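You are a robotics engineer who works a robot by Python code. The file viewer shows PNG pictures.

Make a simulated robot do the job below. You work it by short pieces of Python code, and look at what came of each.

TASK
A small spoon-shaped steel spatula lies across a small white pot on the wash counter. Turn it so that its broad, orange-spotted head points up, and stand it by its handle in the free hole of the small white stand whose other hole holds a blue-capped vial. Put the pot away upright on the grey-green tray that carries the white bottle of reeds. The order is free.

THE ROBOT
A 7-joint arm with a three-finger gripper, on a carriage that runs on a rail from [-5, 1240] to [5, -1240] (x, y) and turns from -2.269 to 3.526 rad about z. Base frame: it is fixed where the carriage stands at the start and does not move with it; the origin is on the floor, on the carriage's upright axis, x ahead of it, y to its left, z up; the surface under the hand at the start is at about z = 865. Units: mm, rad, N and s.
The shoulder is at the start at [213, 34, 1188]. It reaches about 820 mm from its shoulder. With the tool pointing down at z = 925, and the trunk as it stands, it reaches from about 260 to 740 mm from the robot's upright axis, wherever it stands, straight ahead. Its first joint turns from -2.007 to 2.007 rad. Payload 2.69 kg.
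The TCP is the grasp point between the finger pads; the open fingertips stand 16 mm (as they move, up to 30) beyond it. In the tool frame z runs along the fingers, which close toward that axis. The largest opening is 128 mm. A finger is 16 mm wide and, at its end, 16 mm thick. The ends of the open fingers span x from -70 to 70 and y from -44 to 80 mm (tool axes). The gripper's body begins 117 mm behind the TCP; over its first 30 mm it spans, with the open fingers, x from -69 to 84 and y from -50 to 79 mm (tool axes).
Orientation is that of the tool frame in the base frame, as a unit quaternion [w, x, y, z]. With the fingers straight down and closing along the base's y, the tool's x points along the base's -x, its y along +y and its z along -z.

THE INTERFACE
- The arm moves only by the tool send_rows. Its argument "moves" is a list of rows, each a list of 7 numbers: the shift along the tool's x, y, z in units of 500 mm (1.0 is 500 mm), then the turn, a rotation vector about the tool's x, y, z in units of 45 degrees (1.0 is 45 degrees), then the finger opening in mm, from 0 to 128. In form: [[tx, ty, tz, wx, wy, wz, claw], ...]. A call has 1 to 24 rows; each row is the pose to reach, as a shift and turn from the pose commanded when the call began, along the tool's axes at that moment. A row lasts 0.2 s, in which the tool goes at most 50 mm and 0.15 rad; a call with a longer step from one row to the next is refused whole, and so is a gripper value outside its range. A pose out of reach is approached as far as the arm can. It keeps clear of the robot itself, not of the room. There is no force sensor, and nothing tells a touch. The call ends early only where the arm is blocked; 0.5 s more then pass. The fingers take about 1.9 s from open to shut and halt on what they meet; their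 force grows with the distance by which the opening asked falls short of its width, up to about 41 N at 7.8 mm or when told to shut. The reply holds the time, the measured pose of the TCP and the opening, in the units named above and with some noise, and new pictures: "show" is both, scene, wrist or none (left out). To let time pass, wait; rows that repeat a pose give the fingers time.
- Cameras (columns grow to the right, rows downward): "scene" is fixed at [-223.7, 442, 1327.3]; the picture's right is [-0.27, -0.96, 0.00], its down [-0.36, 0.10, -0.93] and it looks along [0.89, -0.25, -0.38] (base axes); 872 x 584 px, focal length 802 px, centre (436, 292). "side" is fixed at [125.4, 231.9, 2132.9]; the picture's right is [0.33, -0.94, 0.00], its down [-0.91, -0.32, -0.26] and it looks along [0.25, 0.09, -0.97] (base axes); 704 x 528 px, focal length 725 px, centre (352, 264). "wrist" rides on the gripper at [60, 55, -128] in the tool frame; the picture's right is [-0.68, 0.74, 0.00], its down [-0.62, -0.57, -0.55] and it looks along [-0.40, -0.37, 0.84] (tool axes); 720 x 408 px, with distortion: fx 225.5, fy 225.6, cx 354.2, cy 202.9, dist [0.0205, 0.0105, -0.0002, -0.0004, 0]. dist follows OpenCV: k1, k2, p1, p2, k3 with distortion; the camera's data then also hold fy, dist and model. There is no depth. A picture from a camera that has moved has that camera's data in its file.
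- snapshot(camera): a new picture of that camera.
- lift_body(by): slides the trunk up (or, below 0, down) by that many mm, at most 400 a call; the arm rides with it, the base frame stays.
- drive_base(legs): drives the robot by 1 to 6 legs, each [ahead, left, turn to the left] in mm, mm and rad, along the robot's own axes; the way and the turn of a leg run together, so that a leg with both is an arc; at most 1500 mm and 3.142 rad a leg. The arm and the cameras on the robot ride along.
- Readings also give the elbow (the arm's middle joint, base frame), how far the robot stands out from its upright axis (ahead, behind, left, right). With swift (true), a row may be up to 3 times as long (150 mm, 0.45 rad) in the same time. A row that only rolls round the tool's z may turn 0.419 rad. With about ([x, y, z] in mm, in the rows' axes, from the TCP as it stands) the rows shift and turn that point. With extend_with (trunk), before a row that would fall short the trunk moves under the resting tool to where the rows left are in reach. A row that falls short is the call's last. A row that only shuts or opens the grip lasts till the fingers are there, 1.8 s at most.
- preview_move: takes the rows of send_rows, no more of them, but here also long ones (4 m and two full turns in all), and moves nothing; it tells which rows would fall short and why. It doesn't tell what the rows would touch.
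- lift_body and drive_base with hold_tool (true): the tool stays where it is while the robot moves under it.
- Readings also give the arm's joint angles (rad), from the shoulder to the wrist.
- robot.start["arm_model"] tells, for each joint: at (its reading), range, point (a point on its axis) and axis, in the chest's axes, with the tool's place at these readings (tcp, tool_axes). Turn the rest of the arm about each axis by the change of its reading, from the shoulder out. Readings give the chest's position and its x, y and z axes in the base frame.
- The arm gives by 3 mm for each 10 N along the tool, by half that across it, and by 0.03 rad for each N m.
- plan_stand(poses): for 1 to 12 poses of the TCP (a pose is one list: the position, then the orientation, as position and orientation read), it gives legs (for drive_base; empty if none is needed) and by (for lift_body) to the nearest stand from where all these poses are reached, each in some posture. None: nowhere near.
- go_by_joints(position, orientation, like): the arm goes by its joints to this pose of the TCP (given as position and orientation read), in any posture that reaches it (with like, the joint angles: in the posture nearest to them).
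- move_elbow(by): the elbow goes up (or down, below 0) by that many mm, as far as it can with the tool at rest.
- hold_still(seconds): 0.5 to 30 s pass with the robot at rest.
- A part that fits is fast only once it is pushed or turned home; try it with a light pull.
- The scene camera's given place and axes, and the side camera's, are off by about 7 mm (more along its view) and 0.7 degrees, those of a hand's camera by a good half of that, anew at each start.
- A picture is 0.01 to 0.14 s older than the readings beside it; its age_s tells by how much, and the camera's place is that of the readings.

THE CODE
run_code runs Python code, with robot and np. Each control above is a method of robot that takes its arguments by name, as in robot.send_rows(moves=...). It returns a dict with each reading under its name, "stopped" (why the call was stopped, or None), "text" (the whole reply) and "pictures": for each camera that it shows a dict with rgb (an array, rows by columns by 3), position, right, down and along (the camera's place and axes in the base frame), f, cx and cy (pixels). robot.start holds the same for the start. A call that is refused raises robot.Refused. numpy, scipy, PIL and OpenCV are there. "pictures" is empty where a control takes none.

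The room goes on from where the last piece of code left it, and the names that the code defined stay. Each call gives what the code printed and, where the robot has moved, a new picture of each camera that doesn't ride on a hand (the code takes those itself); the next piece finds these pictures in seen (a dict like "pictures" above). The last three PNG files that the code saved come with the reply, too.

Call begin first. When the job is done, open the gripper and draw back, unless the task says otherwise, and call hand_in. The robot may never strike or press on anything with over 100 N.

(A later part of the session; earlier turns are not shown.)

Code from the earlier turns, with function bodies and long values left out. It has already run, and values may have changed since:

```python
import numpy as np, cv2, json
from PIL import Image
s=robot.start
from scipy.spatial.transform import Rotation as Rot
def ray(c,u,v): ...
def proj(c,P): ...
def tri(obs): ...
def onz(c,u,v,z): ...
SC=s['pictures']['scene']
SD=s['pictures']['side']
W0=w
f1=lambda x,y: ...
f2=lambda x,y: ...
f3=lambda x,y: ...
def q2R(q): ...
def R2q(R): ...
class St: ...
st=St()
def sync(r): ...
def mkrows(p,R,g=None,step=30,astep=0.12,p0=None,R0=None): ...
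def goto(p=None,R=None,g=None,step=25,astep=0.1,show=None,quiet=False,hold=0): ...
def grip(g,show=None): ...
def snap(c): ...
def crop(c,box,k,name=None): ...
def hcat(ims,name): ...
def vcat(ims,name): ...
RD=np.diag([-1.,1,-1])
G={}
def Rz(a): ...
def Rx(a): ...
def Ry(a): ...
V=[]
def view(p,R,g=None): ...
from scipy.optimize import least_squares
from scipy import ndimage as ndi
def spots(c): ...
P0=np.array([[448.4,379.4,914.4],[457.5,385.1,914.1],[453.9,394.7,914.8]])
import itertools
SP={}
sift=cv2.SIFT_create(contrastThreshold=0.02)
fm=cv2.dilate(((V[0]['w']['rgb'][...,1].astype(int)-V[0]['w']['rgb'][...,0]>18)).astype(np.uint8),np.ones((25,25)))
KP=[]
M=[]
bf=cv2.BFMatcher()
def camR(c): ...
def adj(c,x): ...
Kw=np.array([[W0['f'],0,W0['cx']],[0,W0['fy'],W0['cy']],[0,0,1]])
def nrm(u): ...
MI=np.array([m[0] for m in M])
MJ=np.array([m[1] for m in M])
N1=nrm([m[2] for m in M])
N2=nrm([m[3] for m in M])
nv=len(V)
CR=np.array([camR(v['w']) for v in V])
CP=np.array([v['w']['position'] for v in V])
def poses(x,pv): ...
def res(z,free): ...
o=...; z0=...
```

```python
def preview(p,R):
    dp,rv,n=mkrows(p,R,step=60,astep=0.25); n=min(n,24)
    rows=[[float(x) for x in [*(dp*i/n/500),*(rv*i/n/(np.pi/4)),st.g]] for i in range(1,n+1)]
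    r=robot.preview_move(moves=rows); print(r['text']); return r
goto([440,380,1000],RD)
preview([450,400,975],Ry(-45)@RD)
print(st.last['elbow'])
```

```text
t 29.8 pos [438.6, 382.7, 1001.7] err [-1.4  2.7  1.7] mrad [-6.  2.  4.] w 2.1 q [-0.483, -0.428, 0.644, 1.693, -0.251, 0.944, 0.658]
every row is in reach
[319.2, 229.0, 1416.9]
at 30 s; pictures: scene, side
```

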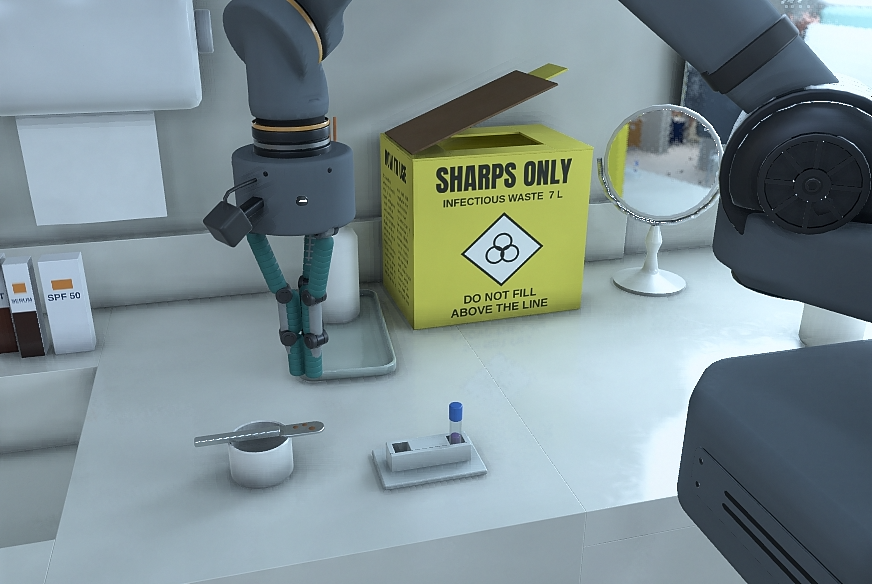

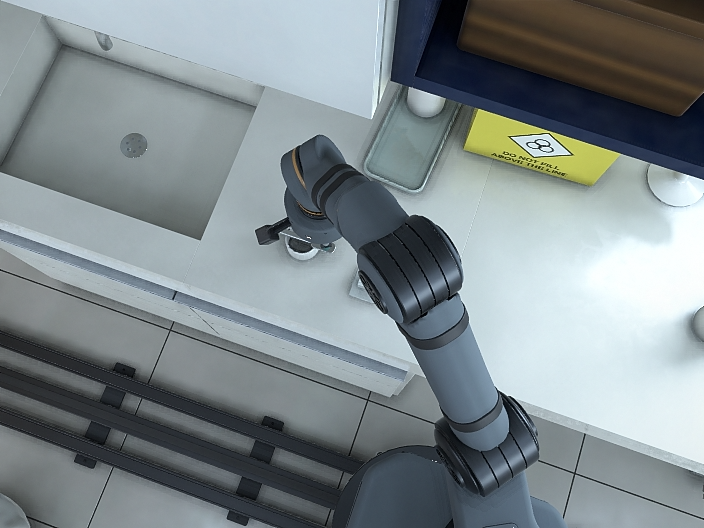

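```python
n0=len(V)
view([480,400,975],Ry(-45)@RD)
view([500,400,965],Ry(-65)@Rz(-30)@RD)
view([470,380,975],Ry(-60)@Rz(-110)@RD)
vcat([crop(v['w'],(0,0,720,408),1.5) for v in V[n0:]],'b.png')
```

```text
t 31.7 pos [478.0, 401.0, 973.8] err [-2.   1.  -1.2] mrad [-0.   1.4 -0. ] w 2.1 q [-0.452, -0.883, 0.806, 2.004, -1.698, 0.887, 2.433]
t 33.5 pos [499.8, 401.9, 965.1] err [-0.2  1.9  0.1] mrad [ 2.5  4.1 -2.2] w 2.1 q [-0.215, -1.269, 1.103, 1.765, -1.902, 1.326, 2.993]
!! None [ 4.7  5.3 -2. ] [-198.2   -8.7  104.6]
time: 36.5
position: [474.7, 385.3, 973.0]
orientation: [0.336, 0.649, 0.57, 0.376]
gripper_width: 2.1
joint angles: [0.949, -2.368, 1.559, 0.333, -1.564, 1.543, 3.03]
elbow: [194.9, 156.1, 1154.5]
out of reach, approached as far as the arm can: row 13 (row 13: the arm would meet the robot's body; short by 3.0 mm and 0.122 rad)
joints allow a turn about the tool's z of: [0.0, -6.283]
trunk travel left (down, up): [-818.0, 172.0]
robot x, y, heading: [1.6, -4.3, -0.004]
stands out: [506.0, 219.0, 1450.0, 1450.0]
chest position: [-0.3, -0.5, 1182.4]
chest axes: [[1.0, 0.0, -0.0003], [0.0, 1.0, -0.0002], [0.0003, 0.0002, 1.0]]
at 37 s; pictures: scene, side, b.png
```

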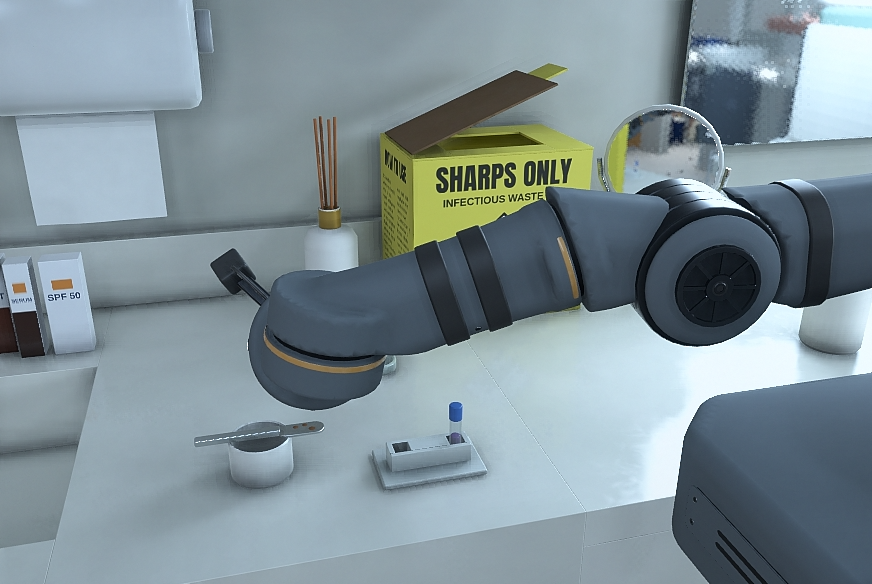

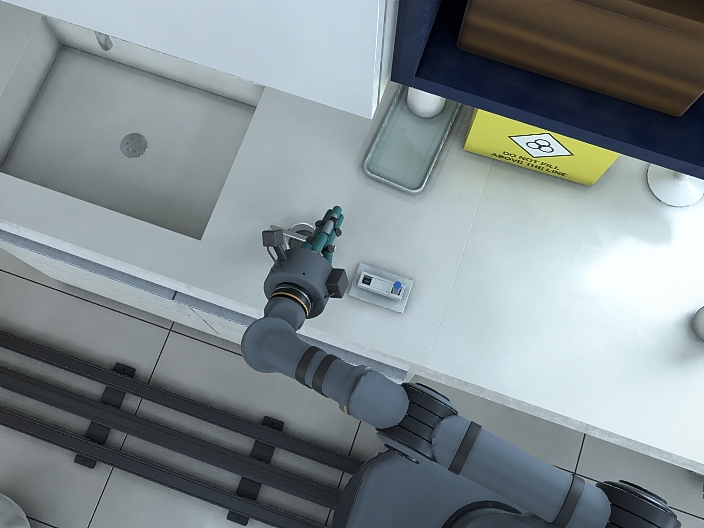

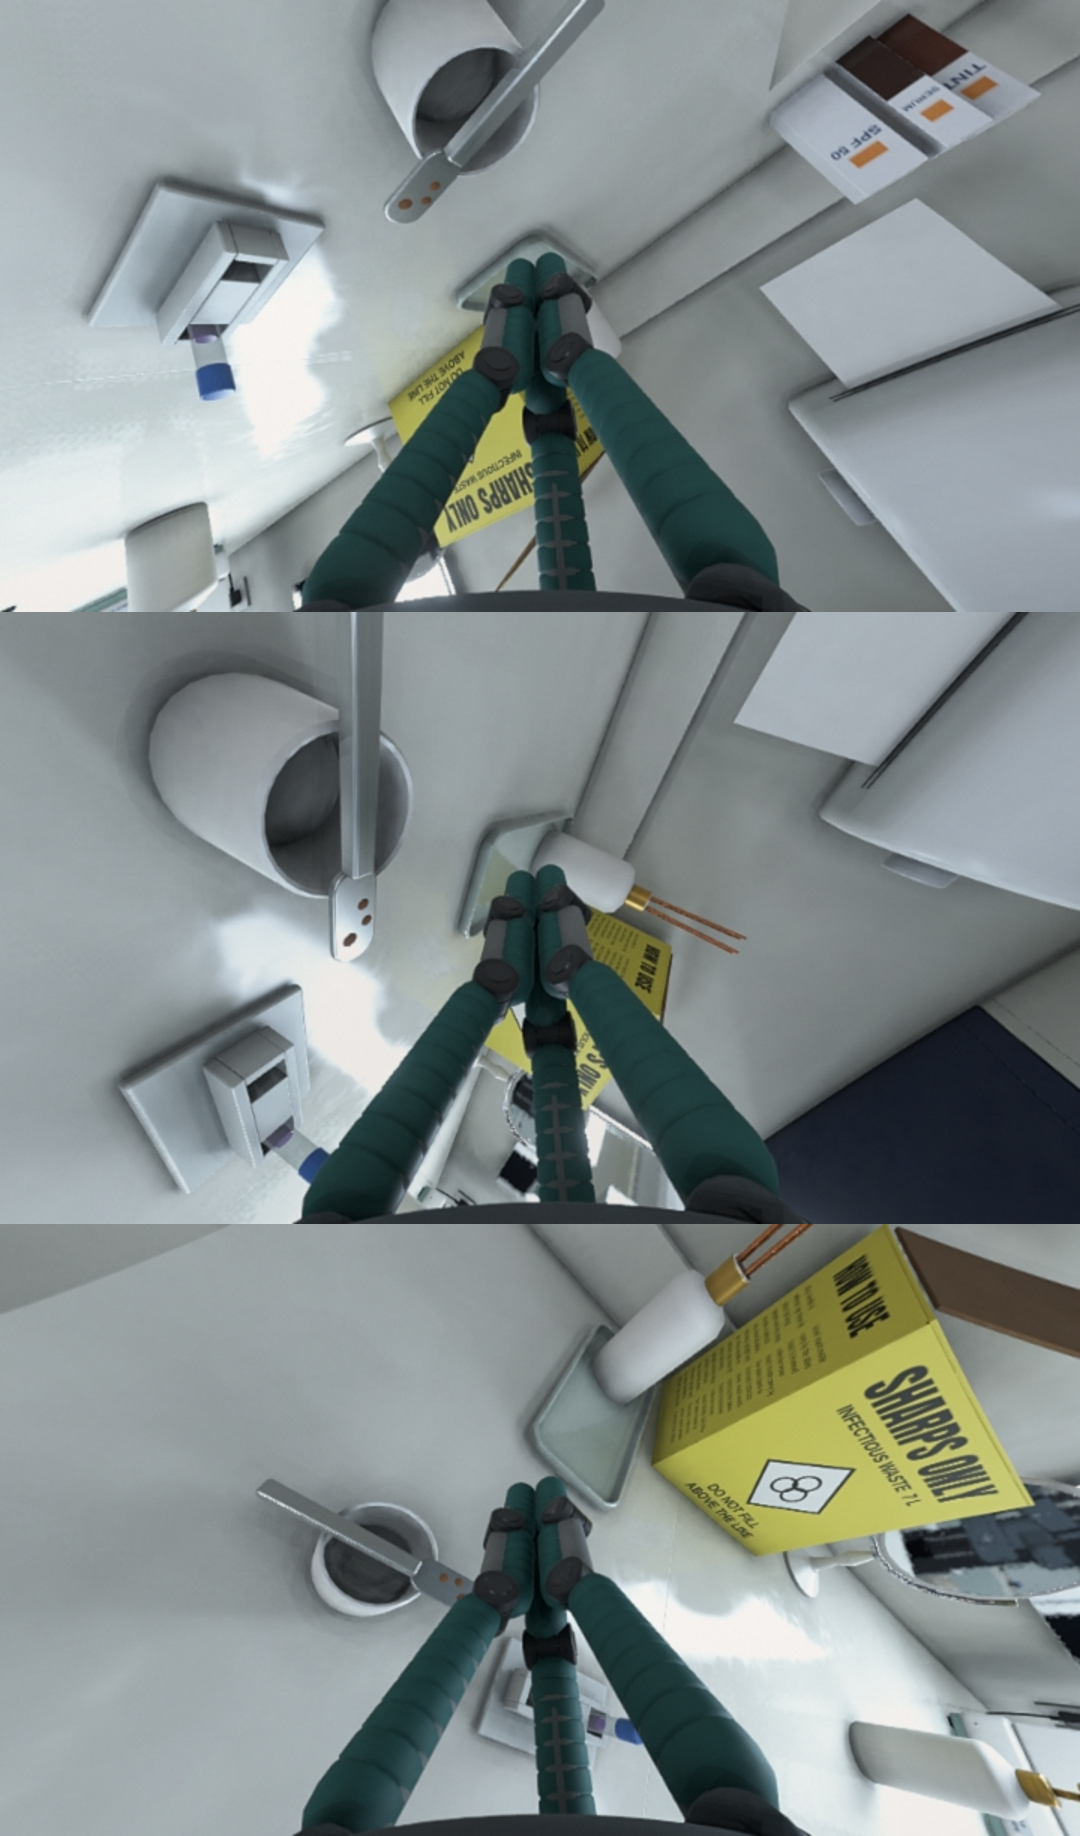

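```python
def addmatches(i0):
    global MI,MJ,N1,N2,nv,CR,CP
    for v in V[len(KP):]:
        g=cv2.cvtColor(v['w']['rgb'],cv2.COLOR_RGB2GRAY); g2=cv2.resize(g,None,fx=2,fy=2,interpolation=cv2.INTER_CUBIC)
        k,d=sift.detectAndCompute(g2,cv2.resize((1-fm)*255,None,fx=2,fy=2))
        KP.append(((np.array([x.pt for x in k])+0.25)/2-.5,d))
    for j in range(i0,len(V)):
        for i in range(j):
            n=0
            for a,b in bf.knnMatch(KP[i][1],KP[j][1],k=2):
                if a.distance<0.7*b.distance:
                    u1=KP[i][0][a.queryIdx];u2=KP[j][0][a.trainIdx]
                    try: P,e=tri([(V[i]['w'],*u1),(V[j]['w'],*u2)])
                    except: continue
                    d=(P-V[i]['w']['position'])@V[i]['w']['along']
                    if d>80 and d<5000 and P[0]>300 and np.abs(proj(V[i]['w'],P)[0]-u1).max()<5: M.append((i,j,u1,u2,P));n+=1
            if n: print((i,j,n),end=' ')
    MI=np.array([m[0] for m in M]);MJ=np.array([m[1] for m in M]);N1=nrm([m[2] for m in M]);N2=nrm([m[3] for m in M])
    nv=len(V);CR=np.array([camR(v['w']) for v in V]);CP=np.array([v['w']['position'] for v in V])
addmatches(n0)
def spots2(c,ctr,h=30):
    im=c['rgb'].astype(float); o=im[...,0]-im[...,2]
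    m=np.zeros(o.shape,bool); x,y=int(ctr[0]),int(ctr[1]); m[max(0,y-h):y+h,max(0,x-h):x+h]=True
    o=o-np.median(o[m]); L,n=ndi.label((o>22)&m); out=[]
    for i in range(1,n+1):
        mm=ndi.binary_dilation(L==i); wv=np.clip(o-10,0,None)*mm
        if (L==i).sum()<3: continue
        cy,cx=ndi.center_of_mass(wv); out.append((round(cx,2),round(cy,2)))
    return out
a=spots2(V[12]['w'],(280,131));b=spots2(V[13]['w'],(239,207));print(a,b,spots2(V[14]['w'],(300,240)))
SP[12]=np.array(a[::-1]);SP[13]=np.array(b[::-1])
z0=np.r_[np.zeros(6),P0.ravel(),np.zeros(nv*6)]
o=least_squares(res,z0,args=(1,),loss='soft_l1',x_scale='jac')
r_=res(o.x,1)
print(o.x[:3],o.x[3:6]*1000,o.x[6:15].reshape(3,3)); print('epi med',np.median(abs(r_[:len(M)]))*.5,'spots rms',np.sqrt(np.mean(r_[len(M):len(M)+6*len(SP)]**2))*.2)
cov=np.linalg.inv(o.jac.T@o.jac); print(np.sqrt(np.diag(cov))[:15]*np.r_[1,1,1,1000,1000,1000,np.ones(9)])
print(o.x[15:].reshape(nv,6)*[1,1,1,1000,1000,1000])
```

```text
(0, 12, 3) (1, 12, 4) (2, 12, 7) (3, 12, 2) (4, 12, 2) (5, 12, 5) (6, 12, 4) (7, 12, 5) (8, 12, 8) (9, 12, 1) (11, 12, 7) (0, 13, 1) (1, 13, 3) (2, 13, 3) (3, 13, 1) (5, 13, 4) (6, 13, 9) (8, 13, 3) (10, 13, 2) (11, 13, 2) (12, 13, 22) (0, 14, 15) (1, 14, 55) (2, 14, 20) (3, 14, 2) (4, 14, 4) (5, 14, 6) (6, 14, 26) (7, 14, 35) (8, 14, 4) (9, 14, 16) (10, 14, 3) (11, 14, 5) (12, 14, 12) (13, 14, 1) [(np.float64(289.3), np.float64(123.68)), (np.float64(283.59), np.float64(133.41)), (np.float64(269.62), np.float64(135.63))] [(np.float64(241.67), np.float64(194.45)), (np.float64(243.96), np.float64(204.96)), (np.float64(232.69), np.float64(218.6))] [(np.float64(295.59), np.float64(235.64)), (np.float64(305.52), np.float64(238.5)), (np.float64(306.15), np.float64(247.78))]
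[-2.3 -1.6 -9.2] [-5.4 -4.8 -0.8] [[446.1 381.9 906.5]
 [454.1 388.  906.4]
 [452.  397.  906.5]]
epi med 0.3310216243752745 spots rms 0.13893764666094868
[0.2 0.3 0.5 1.1 1.2 1.9 0.3 0.3 0.6 0.3 0.3 0.6 0.3 0.3 0.6]
[[ 0.1 -0.2 -0.  -0.5  0.1  1.6]
 [-0.4  0.5 -0.2  0.9 -0.1  0.9]
 [ 0.6  0.9  1.9 -0.6  3.2 -0.9]
 [ 0.  -0.1 -0.5  2.   0.8 -0.2]
 [ 0.4 -0.1  0.5  0.  -1.6  0.7]
 [-0.3 -0.1  0.  -0.5 -1.   0.2]
 [-0.5 -0.1  0.1 -1.2  3.1 -0.4]
 [-0.3  0.4 -0.7 -0.8 -4.   0.2]
 [-0.1 -0.9  0.2  3.2  3.9  4.8]
 [-0.3 -0.2  0.6 -0.2  1.1 -3.3]
 [-0.  -0.1 -0.1  1.3 -2.4 -2. ]
 [ 0.5 -0.  -0.1 -1.7  0.2 -2.7]
 [ 1.1  1.2  0.1 -3.3  0.7  0.8]
 [-0.2  0.3 -0.3  0.7 -3.5  1.8]
 [ 0.1 -0.5 -0.2 -0.  -1.2 -1.4]]
at 37 s; pictures: none, as the robot has not moved
```

```python
XW=o.x[:6].copy(); PV=o.x[15:].reshape(nv,6).copy(); SPOT=o.x[6:15].reshape(3,3).copy()
Rr,Pp=poses(XW,PV)
WC=[]
for i,v in enumerate(V):
    c=dict(v['w']); c['position']=Pp[i]; c['right'],c['down'],c['along']=Rr[i].T; WC.append(c)
def rect(c,O,ex,ey,w,h,k=8):
    a,b=np.meshgrid((np.arange(int(w*k))+.5)/k,(np.arange(int(h*k))+.5)/k)
    P=np.array(O,float)+a.reshape(-1,1)*np.array(ex,float)+b.reshape(-1,1)*np.array(ey,float)
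    X=(P-c['position'])@np.stack([c['right'],c['down'],c['along']],1); x=X[:,0]/X[:,2];y=X[:,1]/X[:,2]
    if 'dist' in c:
        d=c['dist'];r2=x*x+y*y;f=1+d[0]*r2+d[1]*r2*r2
        x,y=x*f+2*d[2]*x*y+d[3]*(r2+2*x*x),y*f+d[2]*(r2+2*y*y)+2*d[3]*x*y
    u=(x*c['f']+c['cx']).reshape(a.shape).astype('f');v=(y*c.get('fy',c['f'])+c['cy']).reshape(a.shape).astype('f')
    return cv2.remap(c['rgb'],u,v,cv2.INTER_CUBIC)
def plan(c,x0,x1,y0,y1,z,k=6,grid=10,lab=''):
    im=rect(c,[x1,y1,z],[0,-1,0],[-1,0,0],y1-y0,x1-x0,k).copy()
    if grid:
        for y in range(int(np.ceil(y0/grid))*grid,int(y1)+1,grid):
            cv2.putText(im,str(y),(int((y1-y)*k)-12,10),0,0.35,(255,0,0),1)
            for x in range(int(np.ceil(x0/grid))*grid,int(x1)+1,grid):
                cv2.circle(im,(int((y1-y)*k),int((x1-x)*k)),1,(255,0,0),-1)
        for x in range(int(np.ceil(x0/grid))*grid,int(x1)+1,grid): cv2.putText(im,str(x),(0,int((x1-x)*k)+4),0,0.35,(255,0,0),1)
    cv2.putText(im,lab,(30,30),0,0.6,(0,0,255),2)
    return Image.fromarray(im)
ids=[1,4,5,7,8,13]
ims=[plan(WC[i],410,490,360,500,904,k=6,lab=str(i)) for i in ids]
vcat([hcat(ims[i:i+2],'a.png') for i in (0,2,4)],'a.png')
ids=[0,2,3,6,9,12]
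ims=[plan(WC[i],385,455,220,335,891,k=7,lab=str(i)) for i in ids]
vcat([hcat(ims[i:i+2],'b.png') for i in (0,2,4)],'b.png')
```

```text
at 37 s; pictures: a.png, b.png
```

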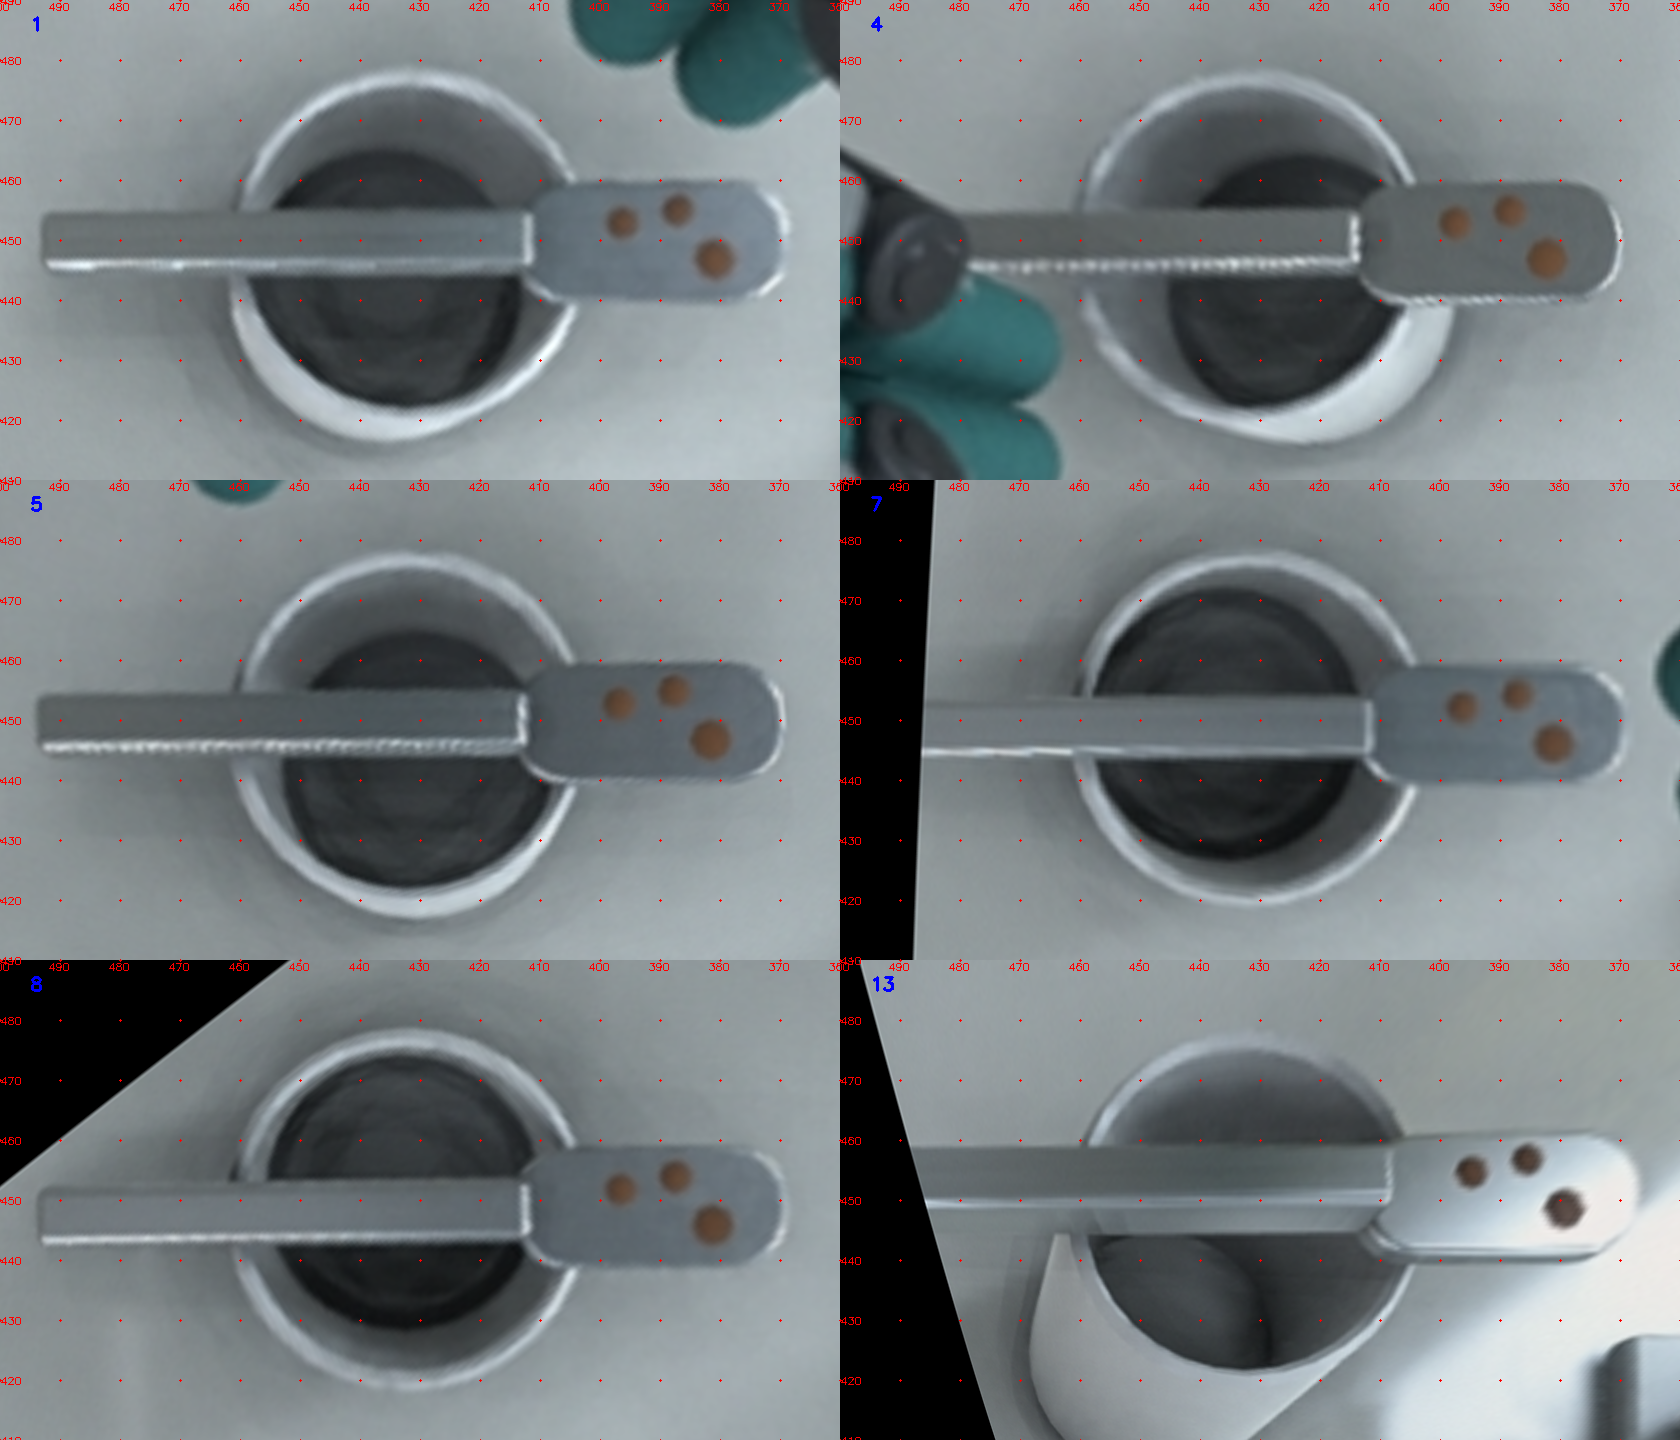

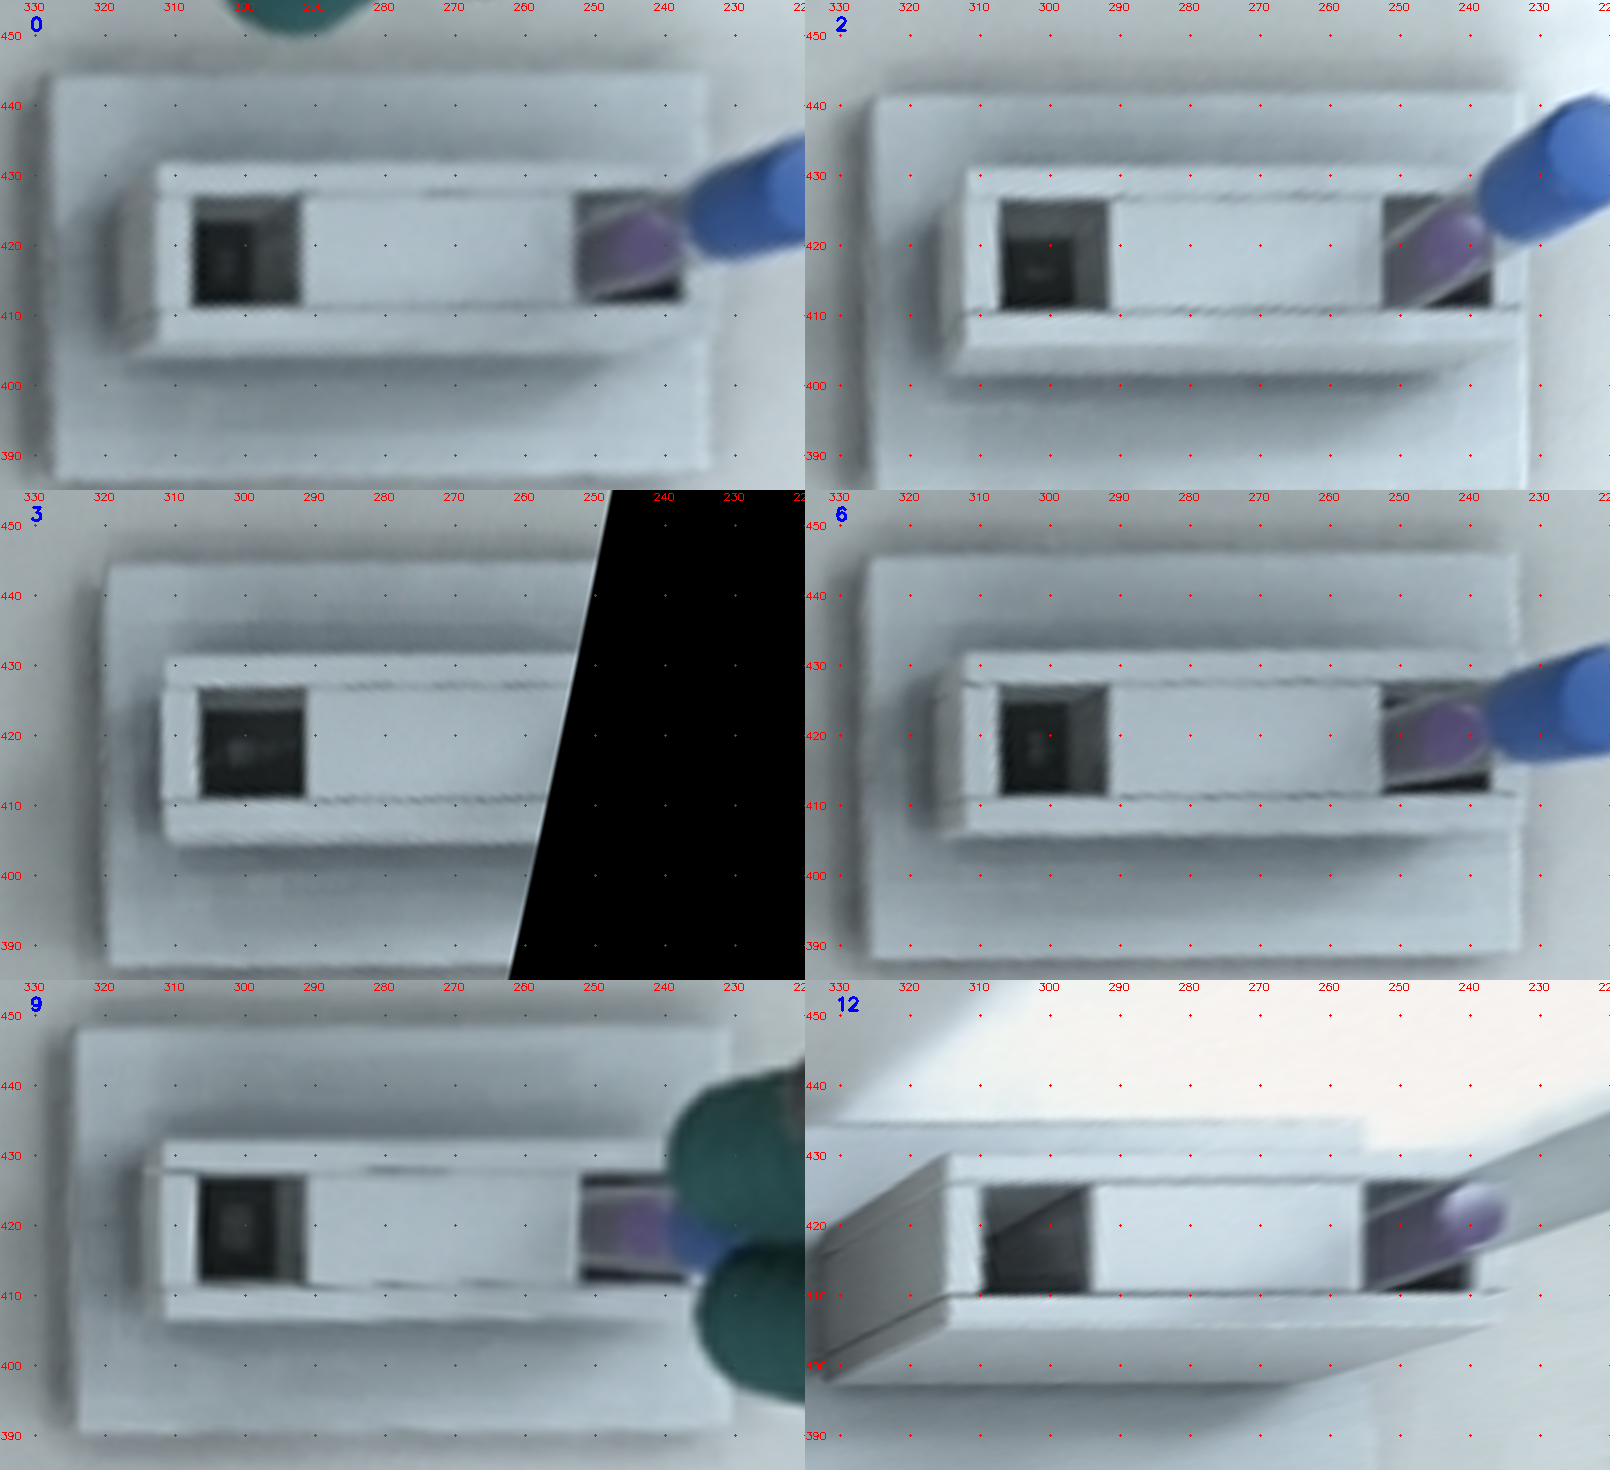

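```python
# cabinet corner (blue underside meets wall / white cabinet) from view 13 and side camera
o_,d_=ray(WC[13],979/1.5,(1005-612)/1.5); print('blue rear-left-bottom corner ray at x=800,830,860',[o_+d_*(x-o_[0])/d_[0] for x in (780,800,830,860)])
for z in (1350,1400,1450,1500): print(z,onz(SD,390,80,z),onz(SD,372,118,z))
print('wall foot',onz(SC,200,303,862), 'sharps',onz(SC,414,329,862),onz(SC,383,290,862),'tray',[onz(SC,*u,872) for u in [(297,376),(397,368),(376,290),(296,294)]],'bottle',onz(SC,333,315,866))
preview([450,390,1010],Ry(-50)@Rz(-20)@RD)
goto([450,390,1010],Ry(-50)@Rz(-20)@RD)
print(st.last['elbow'])
preview([420,380,1010],RD)
```

```text
blue rear-left-bottom corner ray at x=800,830,860 [array([ 780. ,  364.2, 1326.6]), array([ 800. ,  358.4, 1342.7]), array([ 830. ,  349.7, 1366.7]), array([ 860. ,  341. , 1390.8])]
1350 [ 555.   336.1 1350. ] [ 500.6  340.1 1350. ]
1400 [ 527.6  329.4 1400. ] [ 476.6  333.2 1400. ]
1450 [ 500.1  322.8 1450. ] [ 452.7  326.3 1450. ]
1500 [ 472.7  316.1 1500. ] [ 428.7  319.3 1500. ]
wall foot [926.1 488.6 862. ] sharps [752.8 204.6 862. ] [904.3 216.2 862. ] tray [array([639.3, 376.6, 872. ]), array([627.6, 256.8, 872. ]), array([882.9, 231.2, 872. ]), array([899. , 349.5, 872. ])] bottle [820.8 306.2 866. ]
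every row is in reach
t 39.8 pos [449.2, 388.8, 1009.0] err [-0.8 -1.2 -1. ] mrad [-1.6  3.  -1.9] w 2.1 q [0.559, -2.04, 1.026, 1.169, -1.379, 1.33, 2.005]
[218.0, 183.2, 1295.4]
every row is in reach
at 40 s; pictures: scene, side
```

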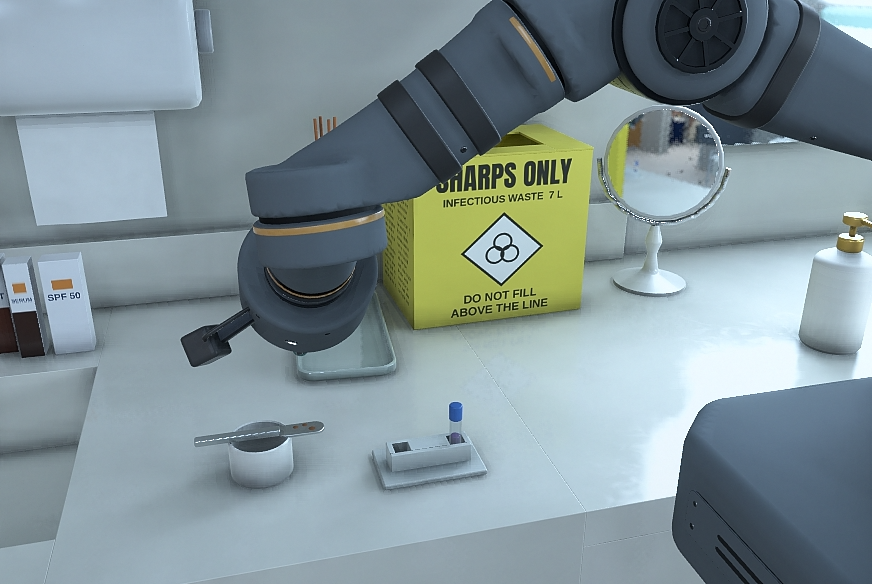

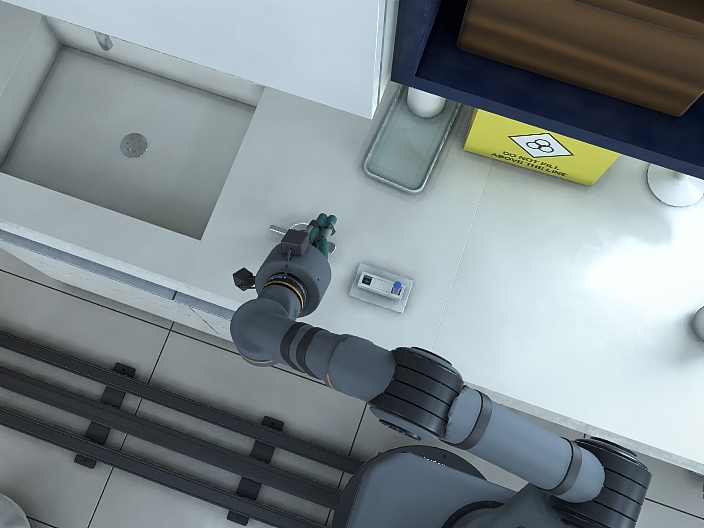

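```python
print('edge',onz(SC,585,513,862),onz(SC,200,579,862))
goto([400,350,1010],RD)
print(st.last['elbow'],st.last['chest position'])
r=robot.lift_body(by=-90,hold_tool=True); print(r['text'])
```

```text
edge [322.3 150.1 862. ] [327.6 490.4 862. ]
t 42.2 pos [399.6, 347.7, 1010.8] err [-0.4 -2.3  0.8] mrad [-4.  2.  4.] w 2.1 q [0.386, -1.51, 0.777, 1.237, -0.375, 1.335, 0.745]
[300.5, 144.6, 1361.1] [1.4, -0.3, 1178.3]
time: 44.1
position: [399.2, 348.2, 1010.9]
orientation: [0.001, -0.003, 1.0, -0.002]
gripper_width: 2.1
joint angles: [0.276, -1.398, 0.639, 1.134, -0.496, 1.641, 0.628]
elbow: [295.2, 139.6, 1302.2]
trunk travel left (down, up): [-709.0, 281.0]
robot x, y, heading: [1.6, -4.3, -0.004]
stands out: [469.0, 219.0, 1450.0, 1450.0]
chest position: [0.8, 0.8, 1094.1]
chest axes: [[1.0, 0.0, -0.0002], [0.0, 1.0, 0.0], [0.0002, 0.0, 1.0]]
at 44 s; pictures: scene, side
```

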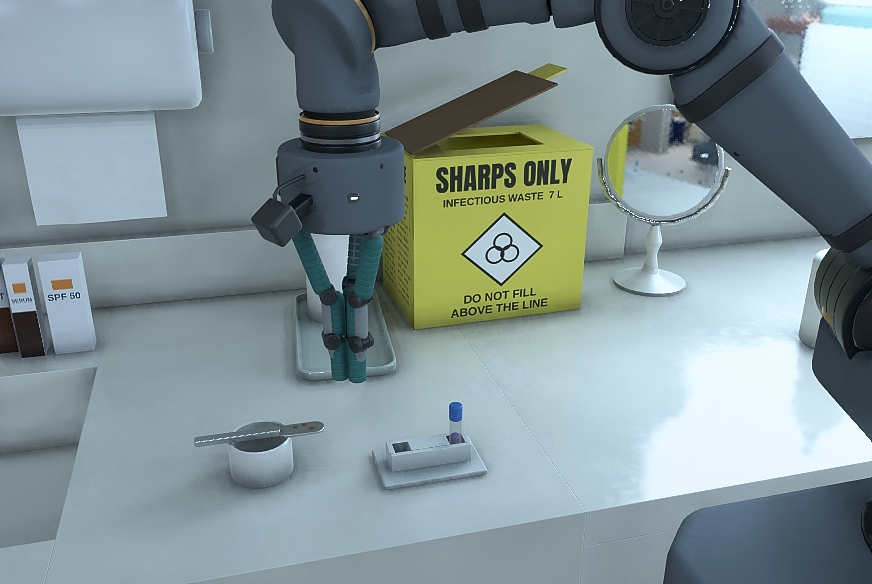

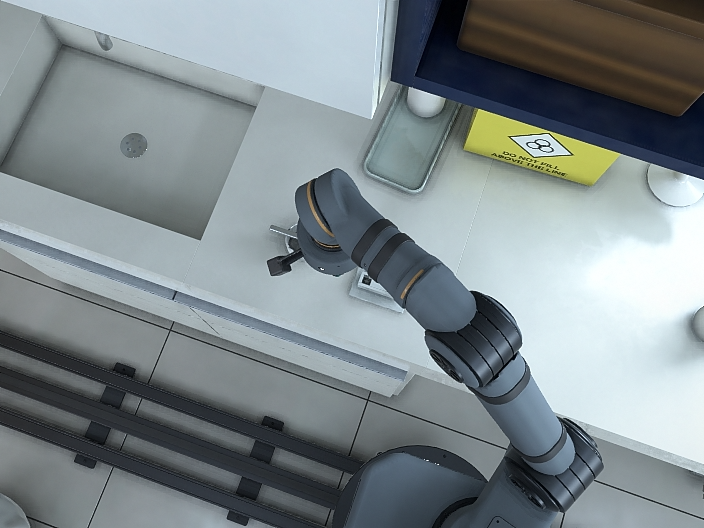

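```python
def trip(lst,z):
    return tri([(WC[i],*proj(WC[i],[x,y,z])[0]) for i,x,y in lst])
def pxy(px,py,col,row,x1=455,y1=335,k=7,W=805,H=490): return (x1-(py-row*H)/k, y1-(px-col*W)/k)
hole=trip([(0,*pxy(246,251,0,0)),(2,*pxy(1055,254,1,0)),(3,*pxy(252,742,0,1)),(6,*pxy(1055,739,1,1)),(9,*pxy(252,1228,0,2)),(12,*pxy(1037,1239,1,2))],891);print('hole',hole)
bfl=trip([(0,*pxy(53,75,0,0)),(2,*pxy(876,94,1,0)),(3,*pxy(107,562,0,1)),(6,*pxy(870,553,1,1)),(9,*pxy(78,1026,0,2))],891);print('base far-left',bfl)
HOLE=hole[0]
# scene <- wrist matches
g=cv2.cvtColor(SC['rgb'],cv2.COLOR_RGB2GRAY); ks,ds=sift.detectAndCompute(cv2.resize(g,None,fx=2,fy=2,interpolation=cv2.INTER_CUBIC),None); ks=(np.array([x.pt for x in ks])+.25)/2-.5
MS=[]
for j in range(len(V)):
    for a,b in bf.knnMatch(ds,KP[j][1],k=2):
        if a.distance<0.72*b.distance:
            u1=ks[a.queryIdx];u2=KP[j][0][a.trainIdx]
            P,e=tri([(SC,*u1),(WC[j],*u2)])
            if 350<P[0]<950 and 850<P[2]<1200 and e[0]<8: MS.append((j,u1,u2))
print(len(MS))
scsp=np.array([(311.65,427.68),(304.44,424.56),(295.33,426.80)])
def rs(x):
    c=adj(SC,x); out=[((proj(c,SPOT)-scsp)/0.2).ravel(),((proj(c,HOLE)[0]-f1(925,307))/0.4)]
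    e=[]
    for j,u1,u2 in MS:
        o1,d1=ray(c,*u1);o2,d2=ray(WC[j],*u2);n=np.cross(d1,d2);e.append((o1-o2)@n/np.linalg.norm(n)/1.2)
    return np.concatenate(out+[e,x[:3]/6,x[3:]/0.012])
os_=least_squares(rs,np.zeros(6),loss='soft_l1',x_scale=[1,1,1,.001,.001,.001]);XS=os_.x
print(XS[:3],XS[3:]*1000,rs(XS)[:8],np.median(abs(rs(XS)[8:-6])))
SCa=adj(SC,XS)
sdsp=np.array([(327.44,247.98),(325.83,242.98),(320.64,242.22)])
od=least_squares(lambda x:np.r_[((proj(adj(SD,x),SPOT)-sdsp)/.2).ravel(),(proj(adj(SD,x),HOLE)[0]-f2(704,540))/.3,x[:3]/6,x[3:]/.012],np.zeros(6),x_scale=[1,1,1,.001,.001,.001]);XD=od.x;SDa=adj(SD,XD);print(XD[:3],XD[3:]*1000,od.fun[:8])
def fingers(p,R,g,zt):
    r=g/2+8; return [ [p+R@np.array([r*np.cos(a)+8*np.cos(t),r*np.sin(a)+8*np.sin(t),zt]) for t in np.linspace(0,2*np.pi,33)] for a in np.radians([90,210,330])]
def overlay(c,cam,curves,box,k,col=(255,0,0)):
    im=np.array(crop(c,box,k))
    for cv in curves:
        u=(proj(cam,cv)+.5-box[:2])*k-.5
        cv2.polylines(im,[np.round(u*16).astype(np.int32)],False,col,1,cv2.LINE_AA,4)
    return Image.fromarray(im)
ims=[]
for i in (0,1,3,4,5,8):
    v=V[i];u=proj(SCa,v['p']+v['R']@[0,0,22])[0].astype(int)
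    ims.append(overlay(v['sc'],SCa,fingers(v['p'],v['R'],v['g'],25),(u[0]-30,u[1]-30,u[0]+30,u[1]+25),8))
vcat([hcat(ims[:3],'a.png'),hcat(ims[3:],'a.png')],'a.png')
ims=[]
for g_,zt in ((128,16),(60,30),(22,28),(0,25)):
    r=G[g_][2];p=np.array(r['position']);R=q2R(r['orientation'])
    ims.append(overlay(G[g_][0],SCa,fingers(p,R,r['gripper_width'],zt),(355,215,545,285),5))
vcat([hcat(ims[:2],'b.png'),hcat(ims[2:],'b.png')],'b.png')
```

```text
hole (array([419.6, 298.8, 888.5]), [0.2, 0.1, 0.3, 0.2, 0.3, 0.1])
base far-left (array([450.8, 321.8, 868.9]), [0.2, 0.2, 0.3, 0.3, 0.3])
164
[ 6.4  4.4 -9.2] [-2.3 -7.5 -6.5] [-0.6  0.8 -0.3 -0.4 -0.1 -0.1  0.4 -0.3] 1.4053680133779427
[ 1.3  1.  -1. ] [-4.7  6.1  0.6] [ 0.3  0.4 -0.1 -0.7 -0.2  0.2  0.   0.1]
at 44 s; pictures: a.png, b.png
```

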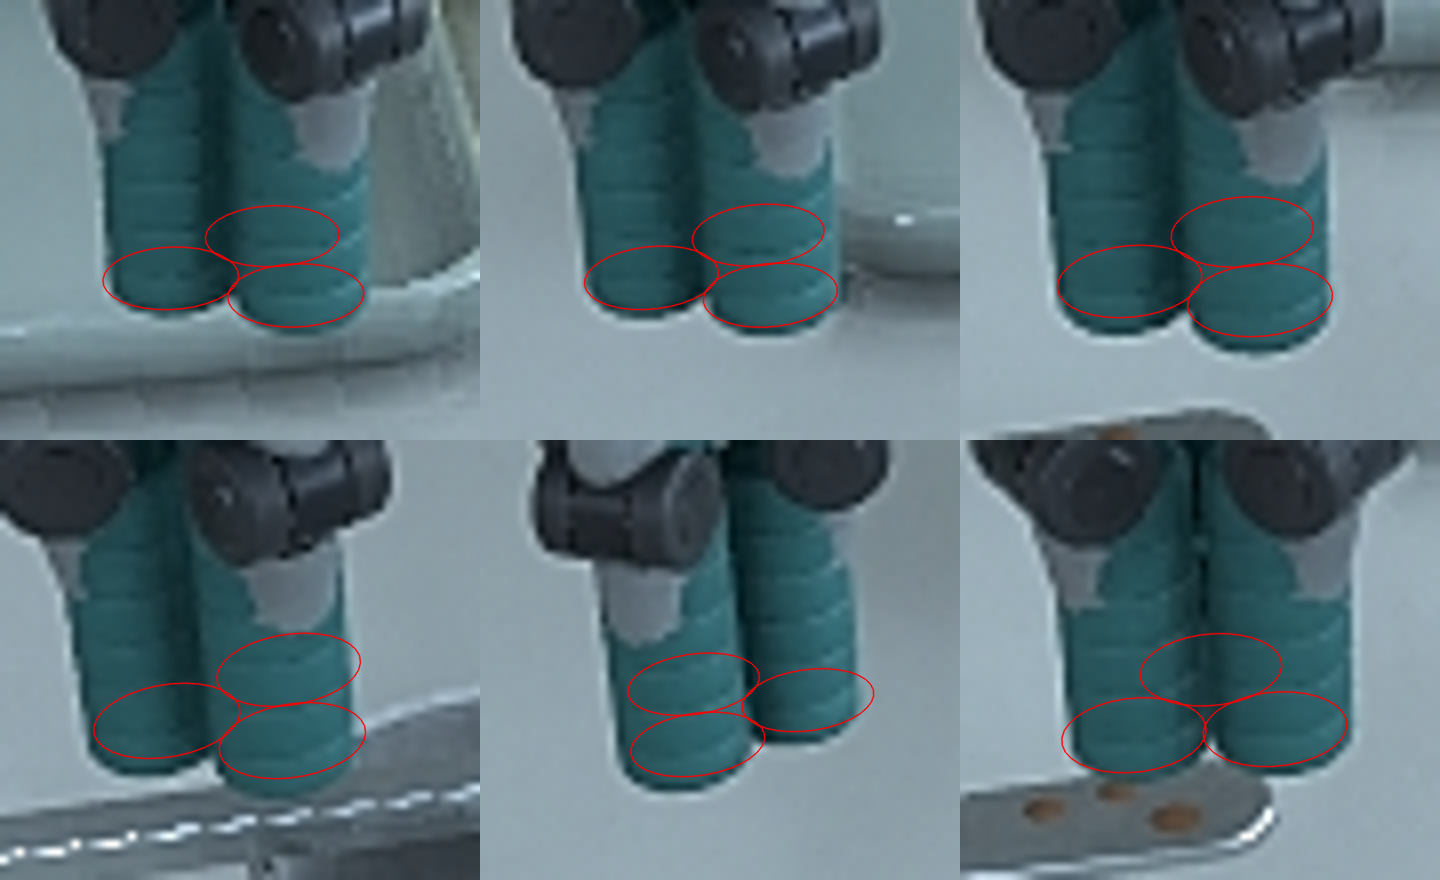

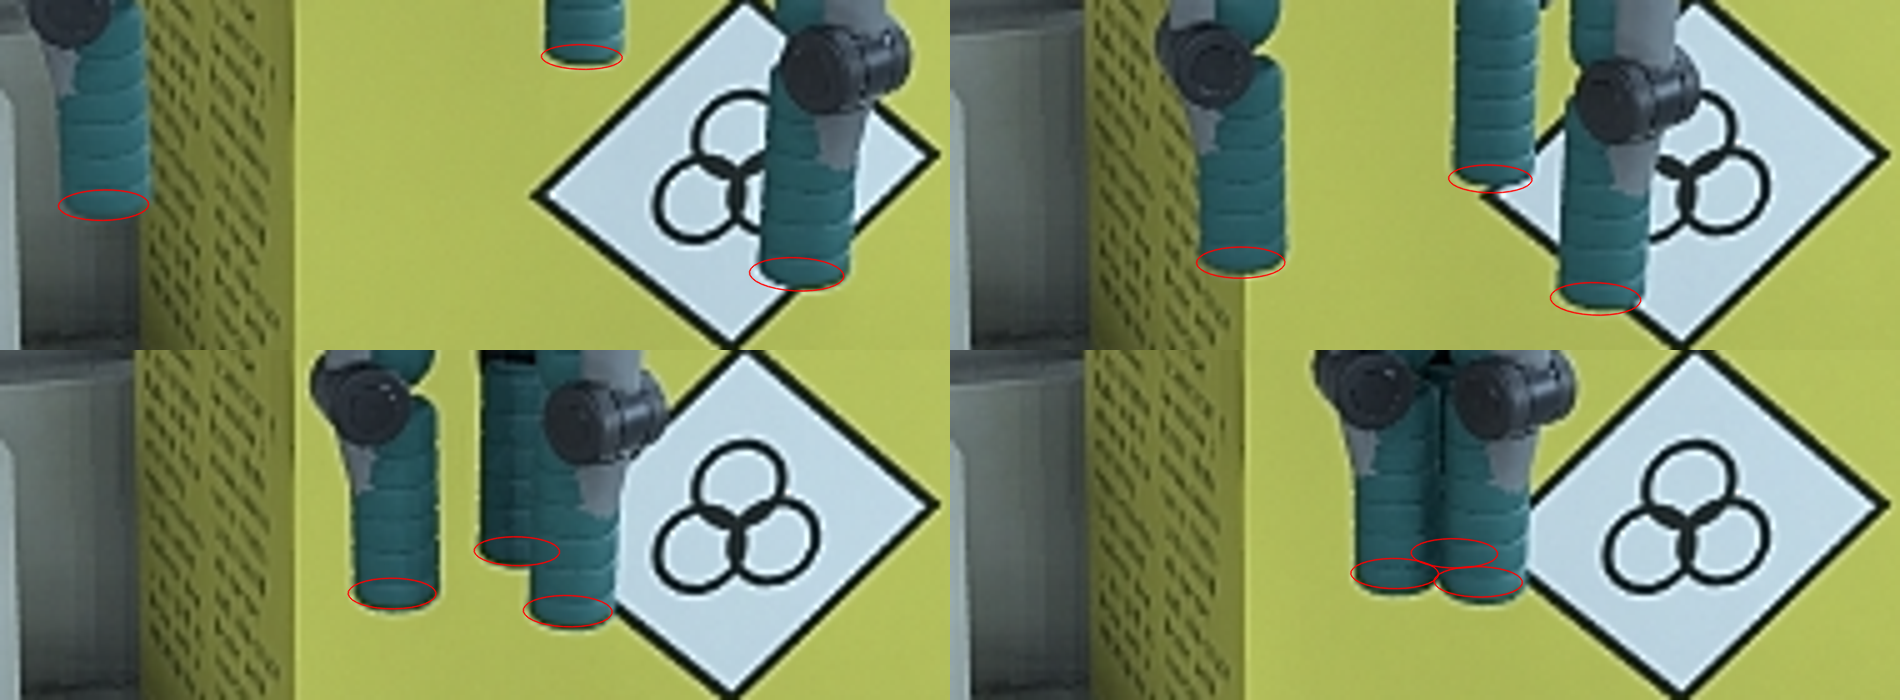

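```python
Ts=np.array([v['R'].T@(v['w']['position']-v['p']) for v in V]); Rs=Rot.from_matrix(np.array([v['R'].T@camR(v['w']) for v in V]))
print(Ts.mean(0),Ts.std(0)); Rm=Rs.mean().as_matrix(); print((Rs*Rs.mean().inv()).as_rotvec().std(0)*1000); print(np.round(Rm,3).tolist())
WT0=dict(W0); WT0['position']=np.array([60.,55,-128]); WT0['right'],WT0['down'],WT0['along']=Rm.T
WT=adj(WT0,XW); print(WT['position'])
def ztip(g): r=g/2+8; return 30-67+np.sqrt(67**2-(r-31)**2)
def fing_t(g,L=25):
    out=[]
    for z in (ztip(g),ztip(g)-L): out+=fingers(np.zeros(3),np.eye(3),g,z)
    return out
ims=[]
for g_ in (128,60,22,0):
    gw=G[g_][2]['gripper_width']
    box=(230,100,490,290) if g_==128 else (290,130,420,225) if g_==60 else (315,150,401,213)
    k=3.3 if g_==128 else 6.6 if g_==60 else 10
    ims.append(overlay(G[g_][1],WT,fing_t(gw,15),box,k))
vcat([hcat(ims[:2],'b.png'),hcat(ims[2:],'b.png')],'b.png')
```

```text
[  59.    54.8 -127.1] [0.8 1.  0.9]
[1.7 1.5 1.1]
[[-0.677, -0.616, -0.404], [0.736, -0.566, -0.371], [-0.0, -0.548, 0.836]]
[  66.3   57.6 -134.8]
at 44 s; pictures: b.png
```

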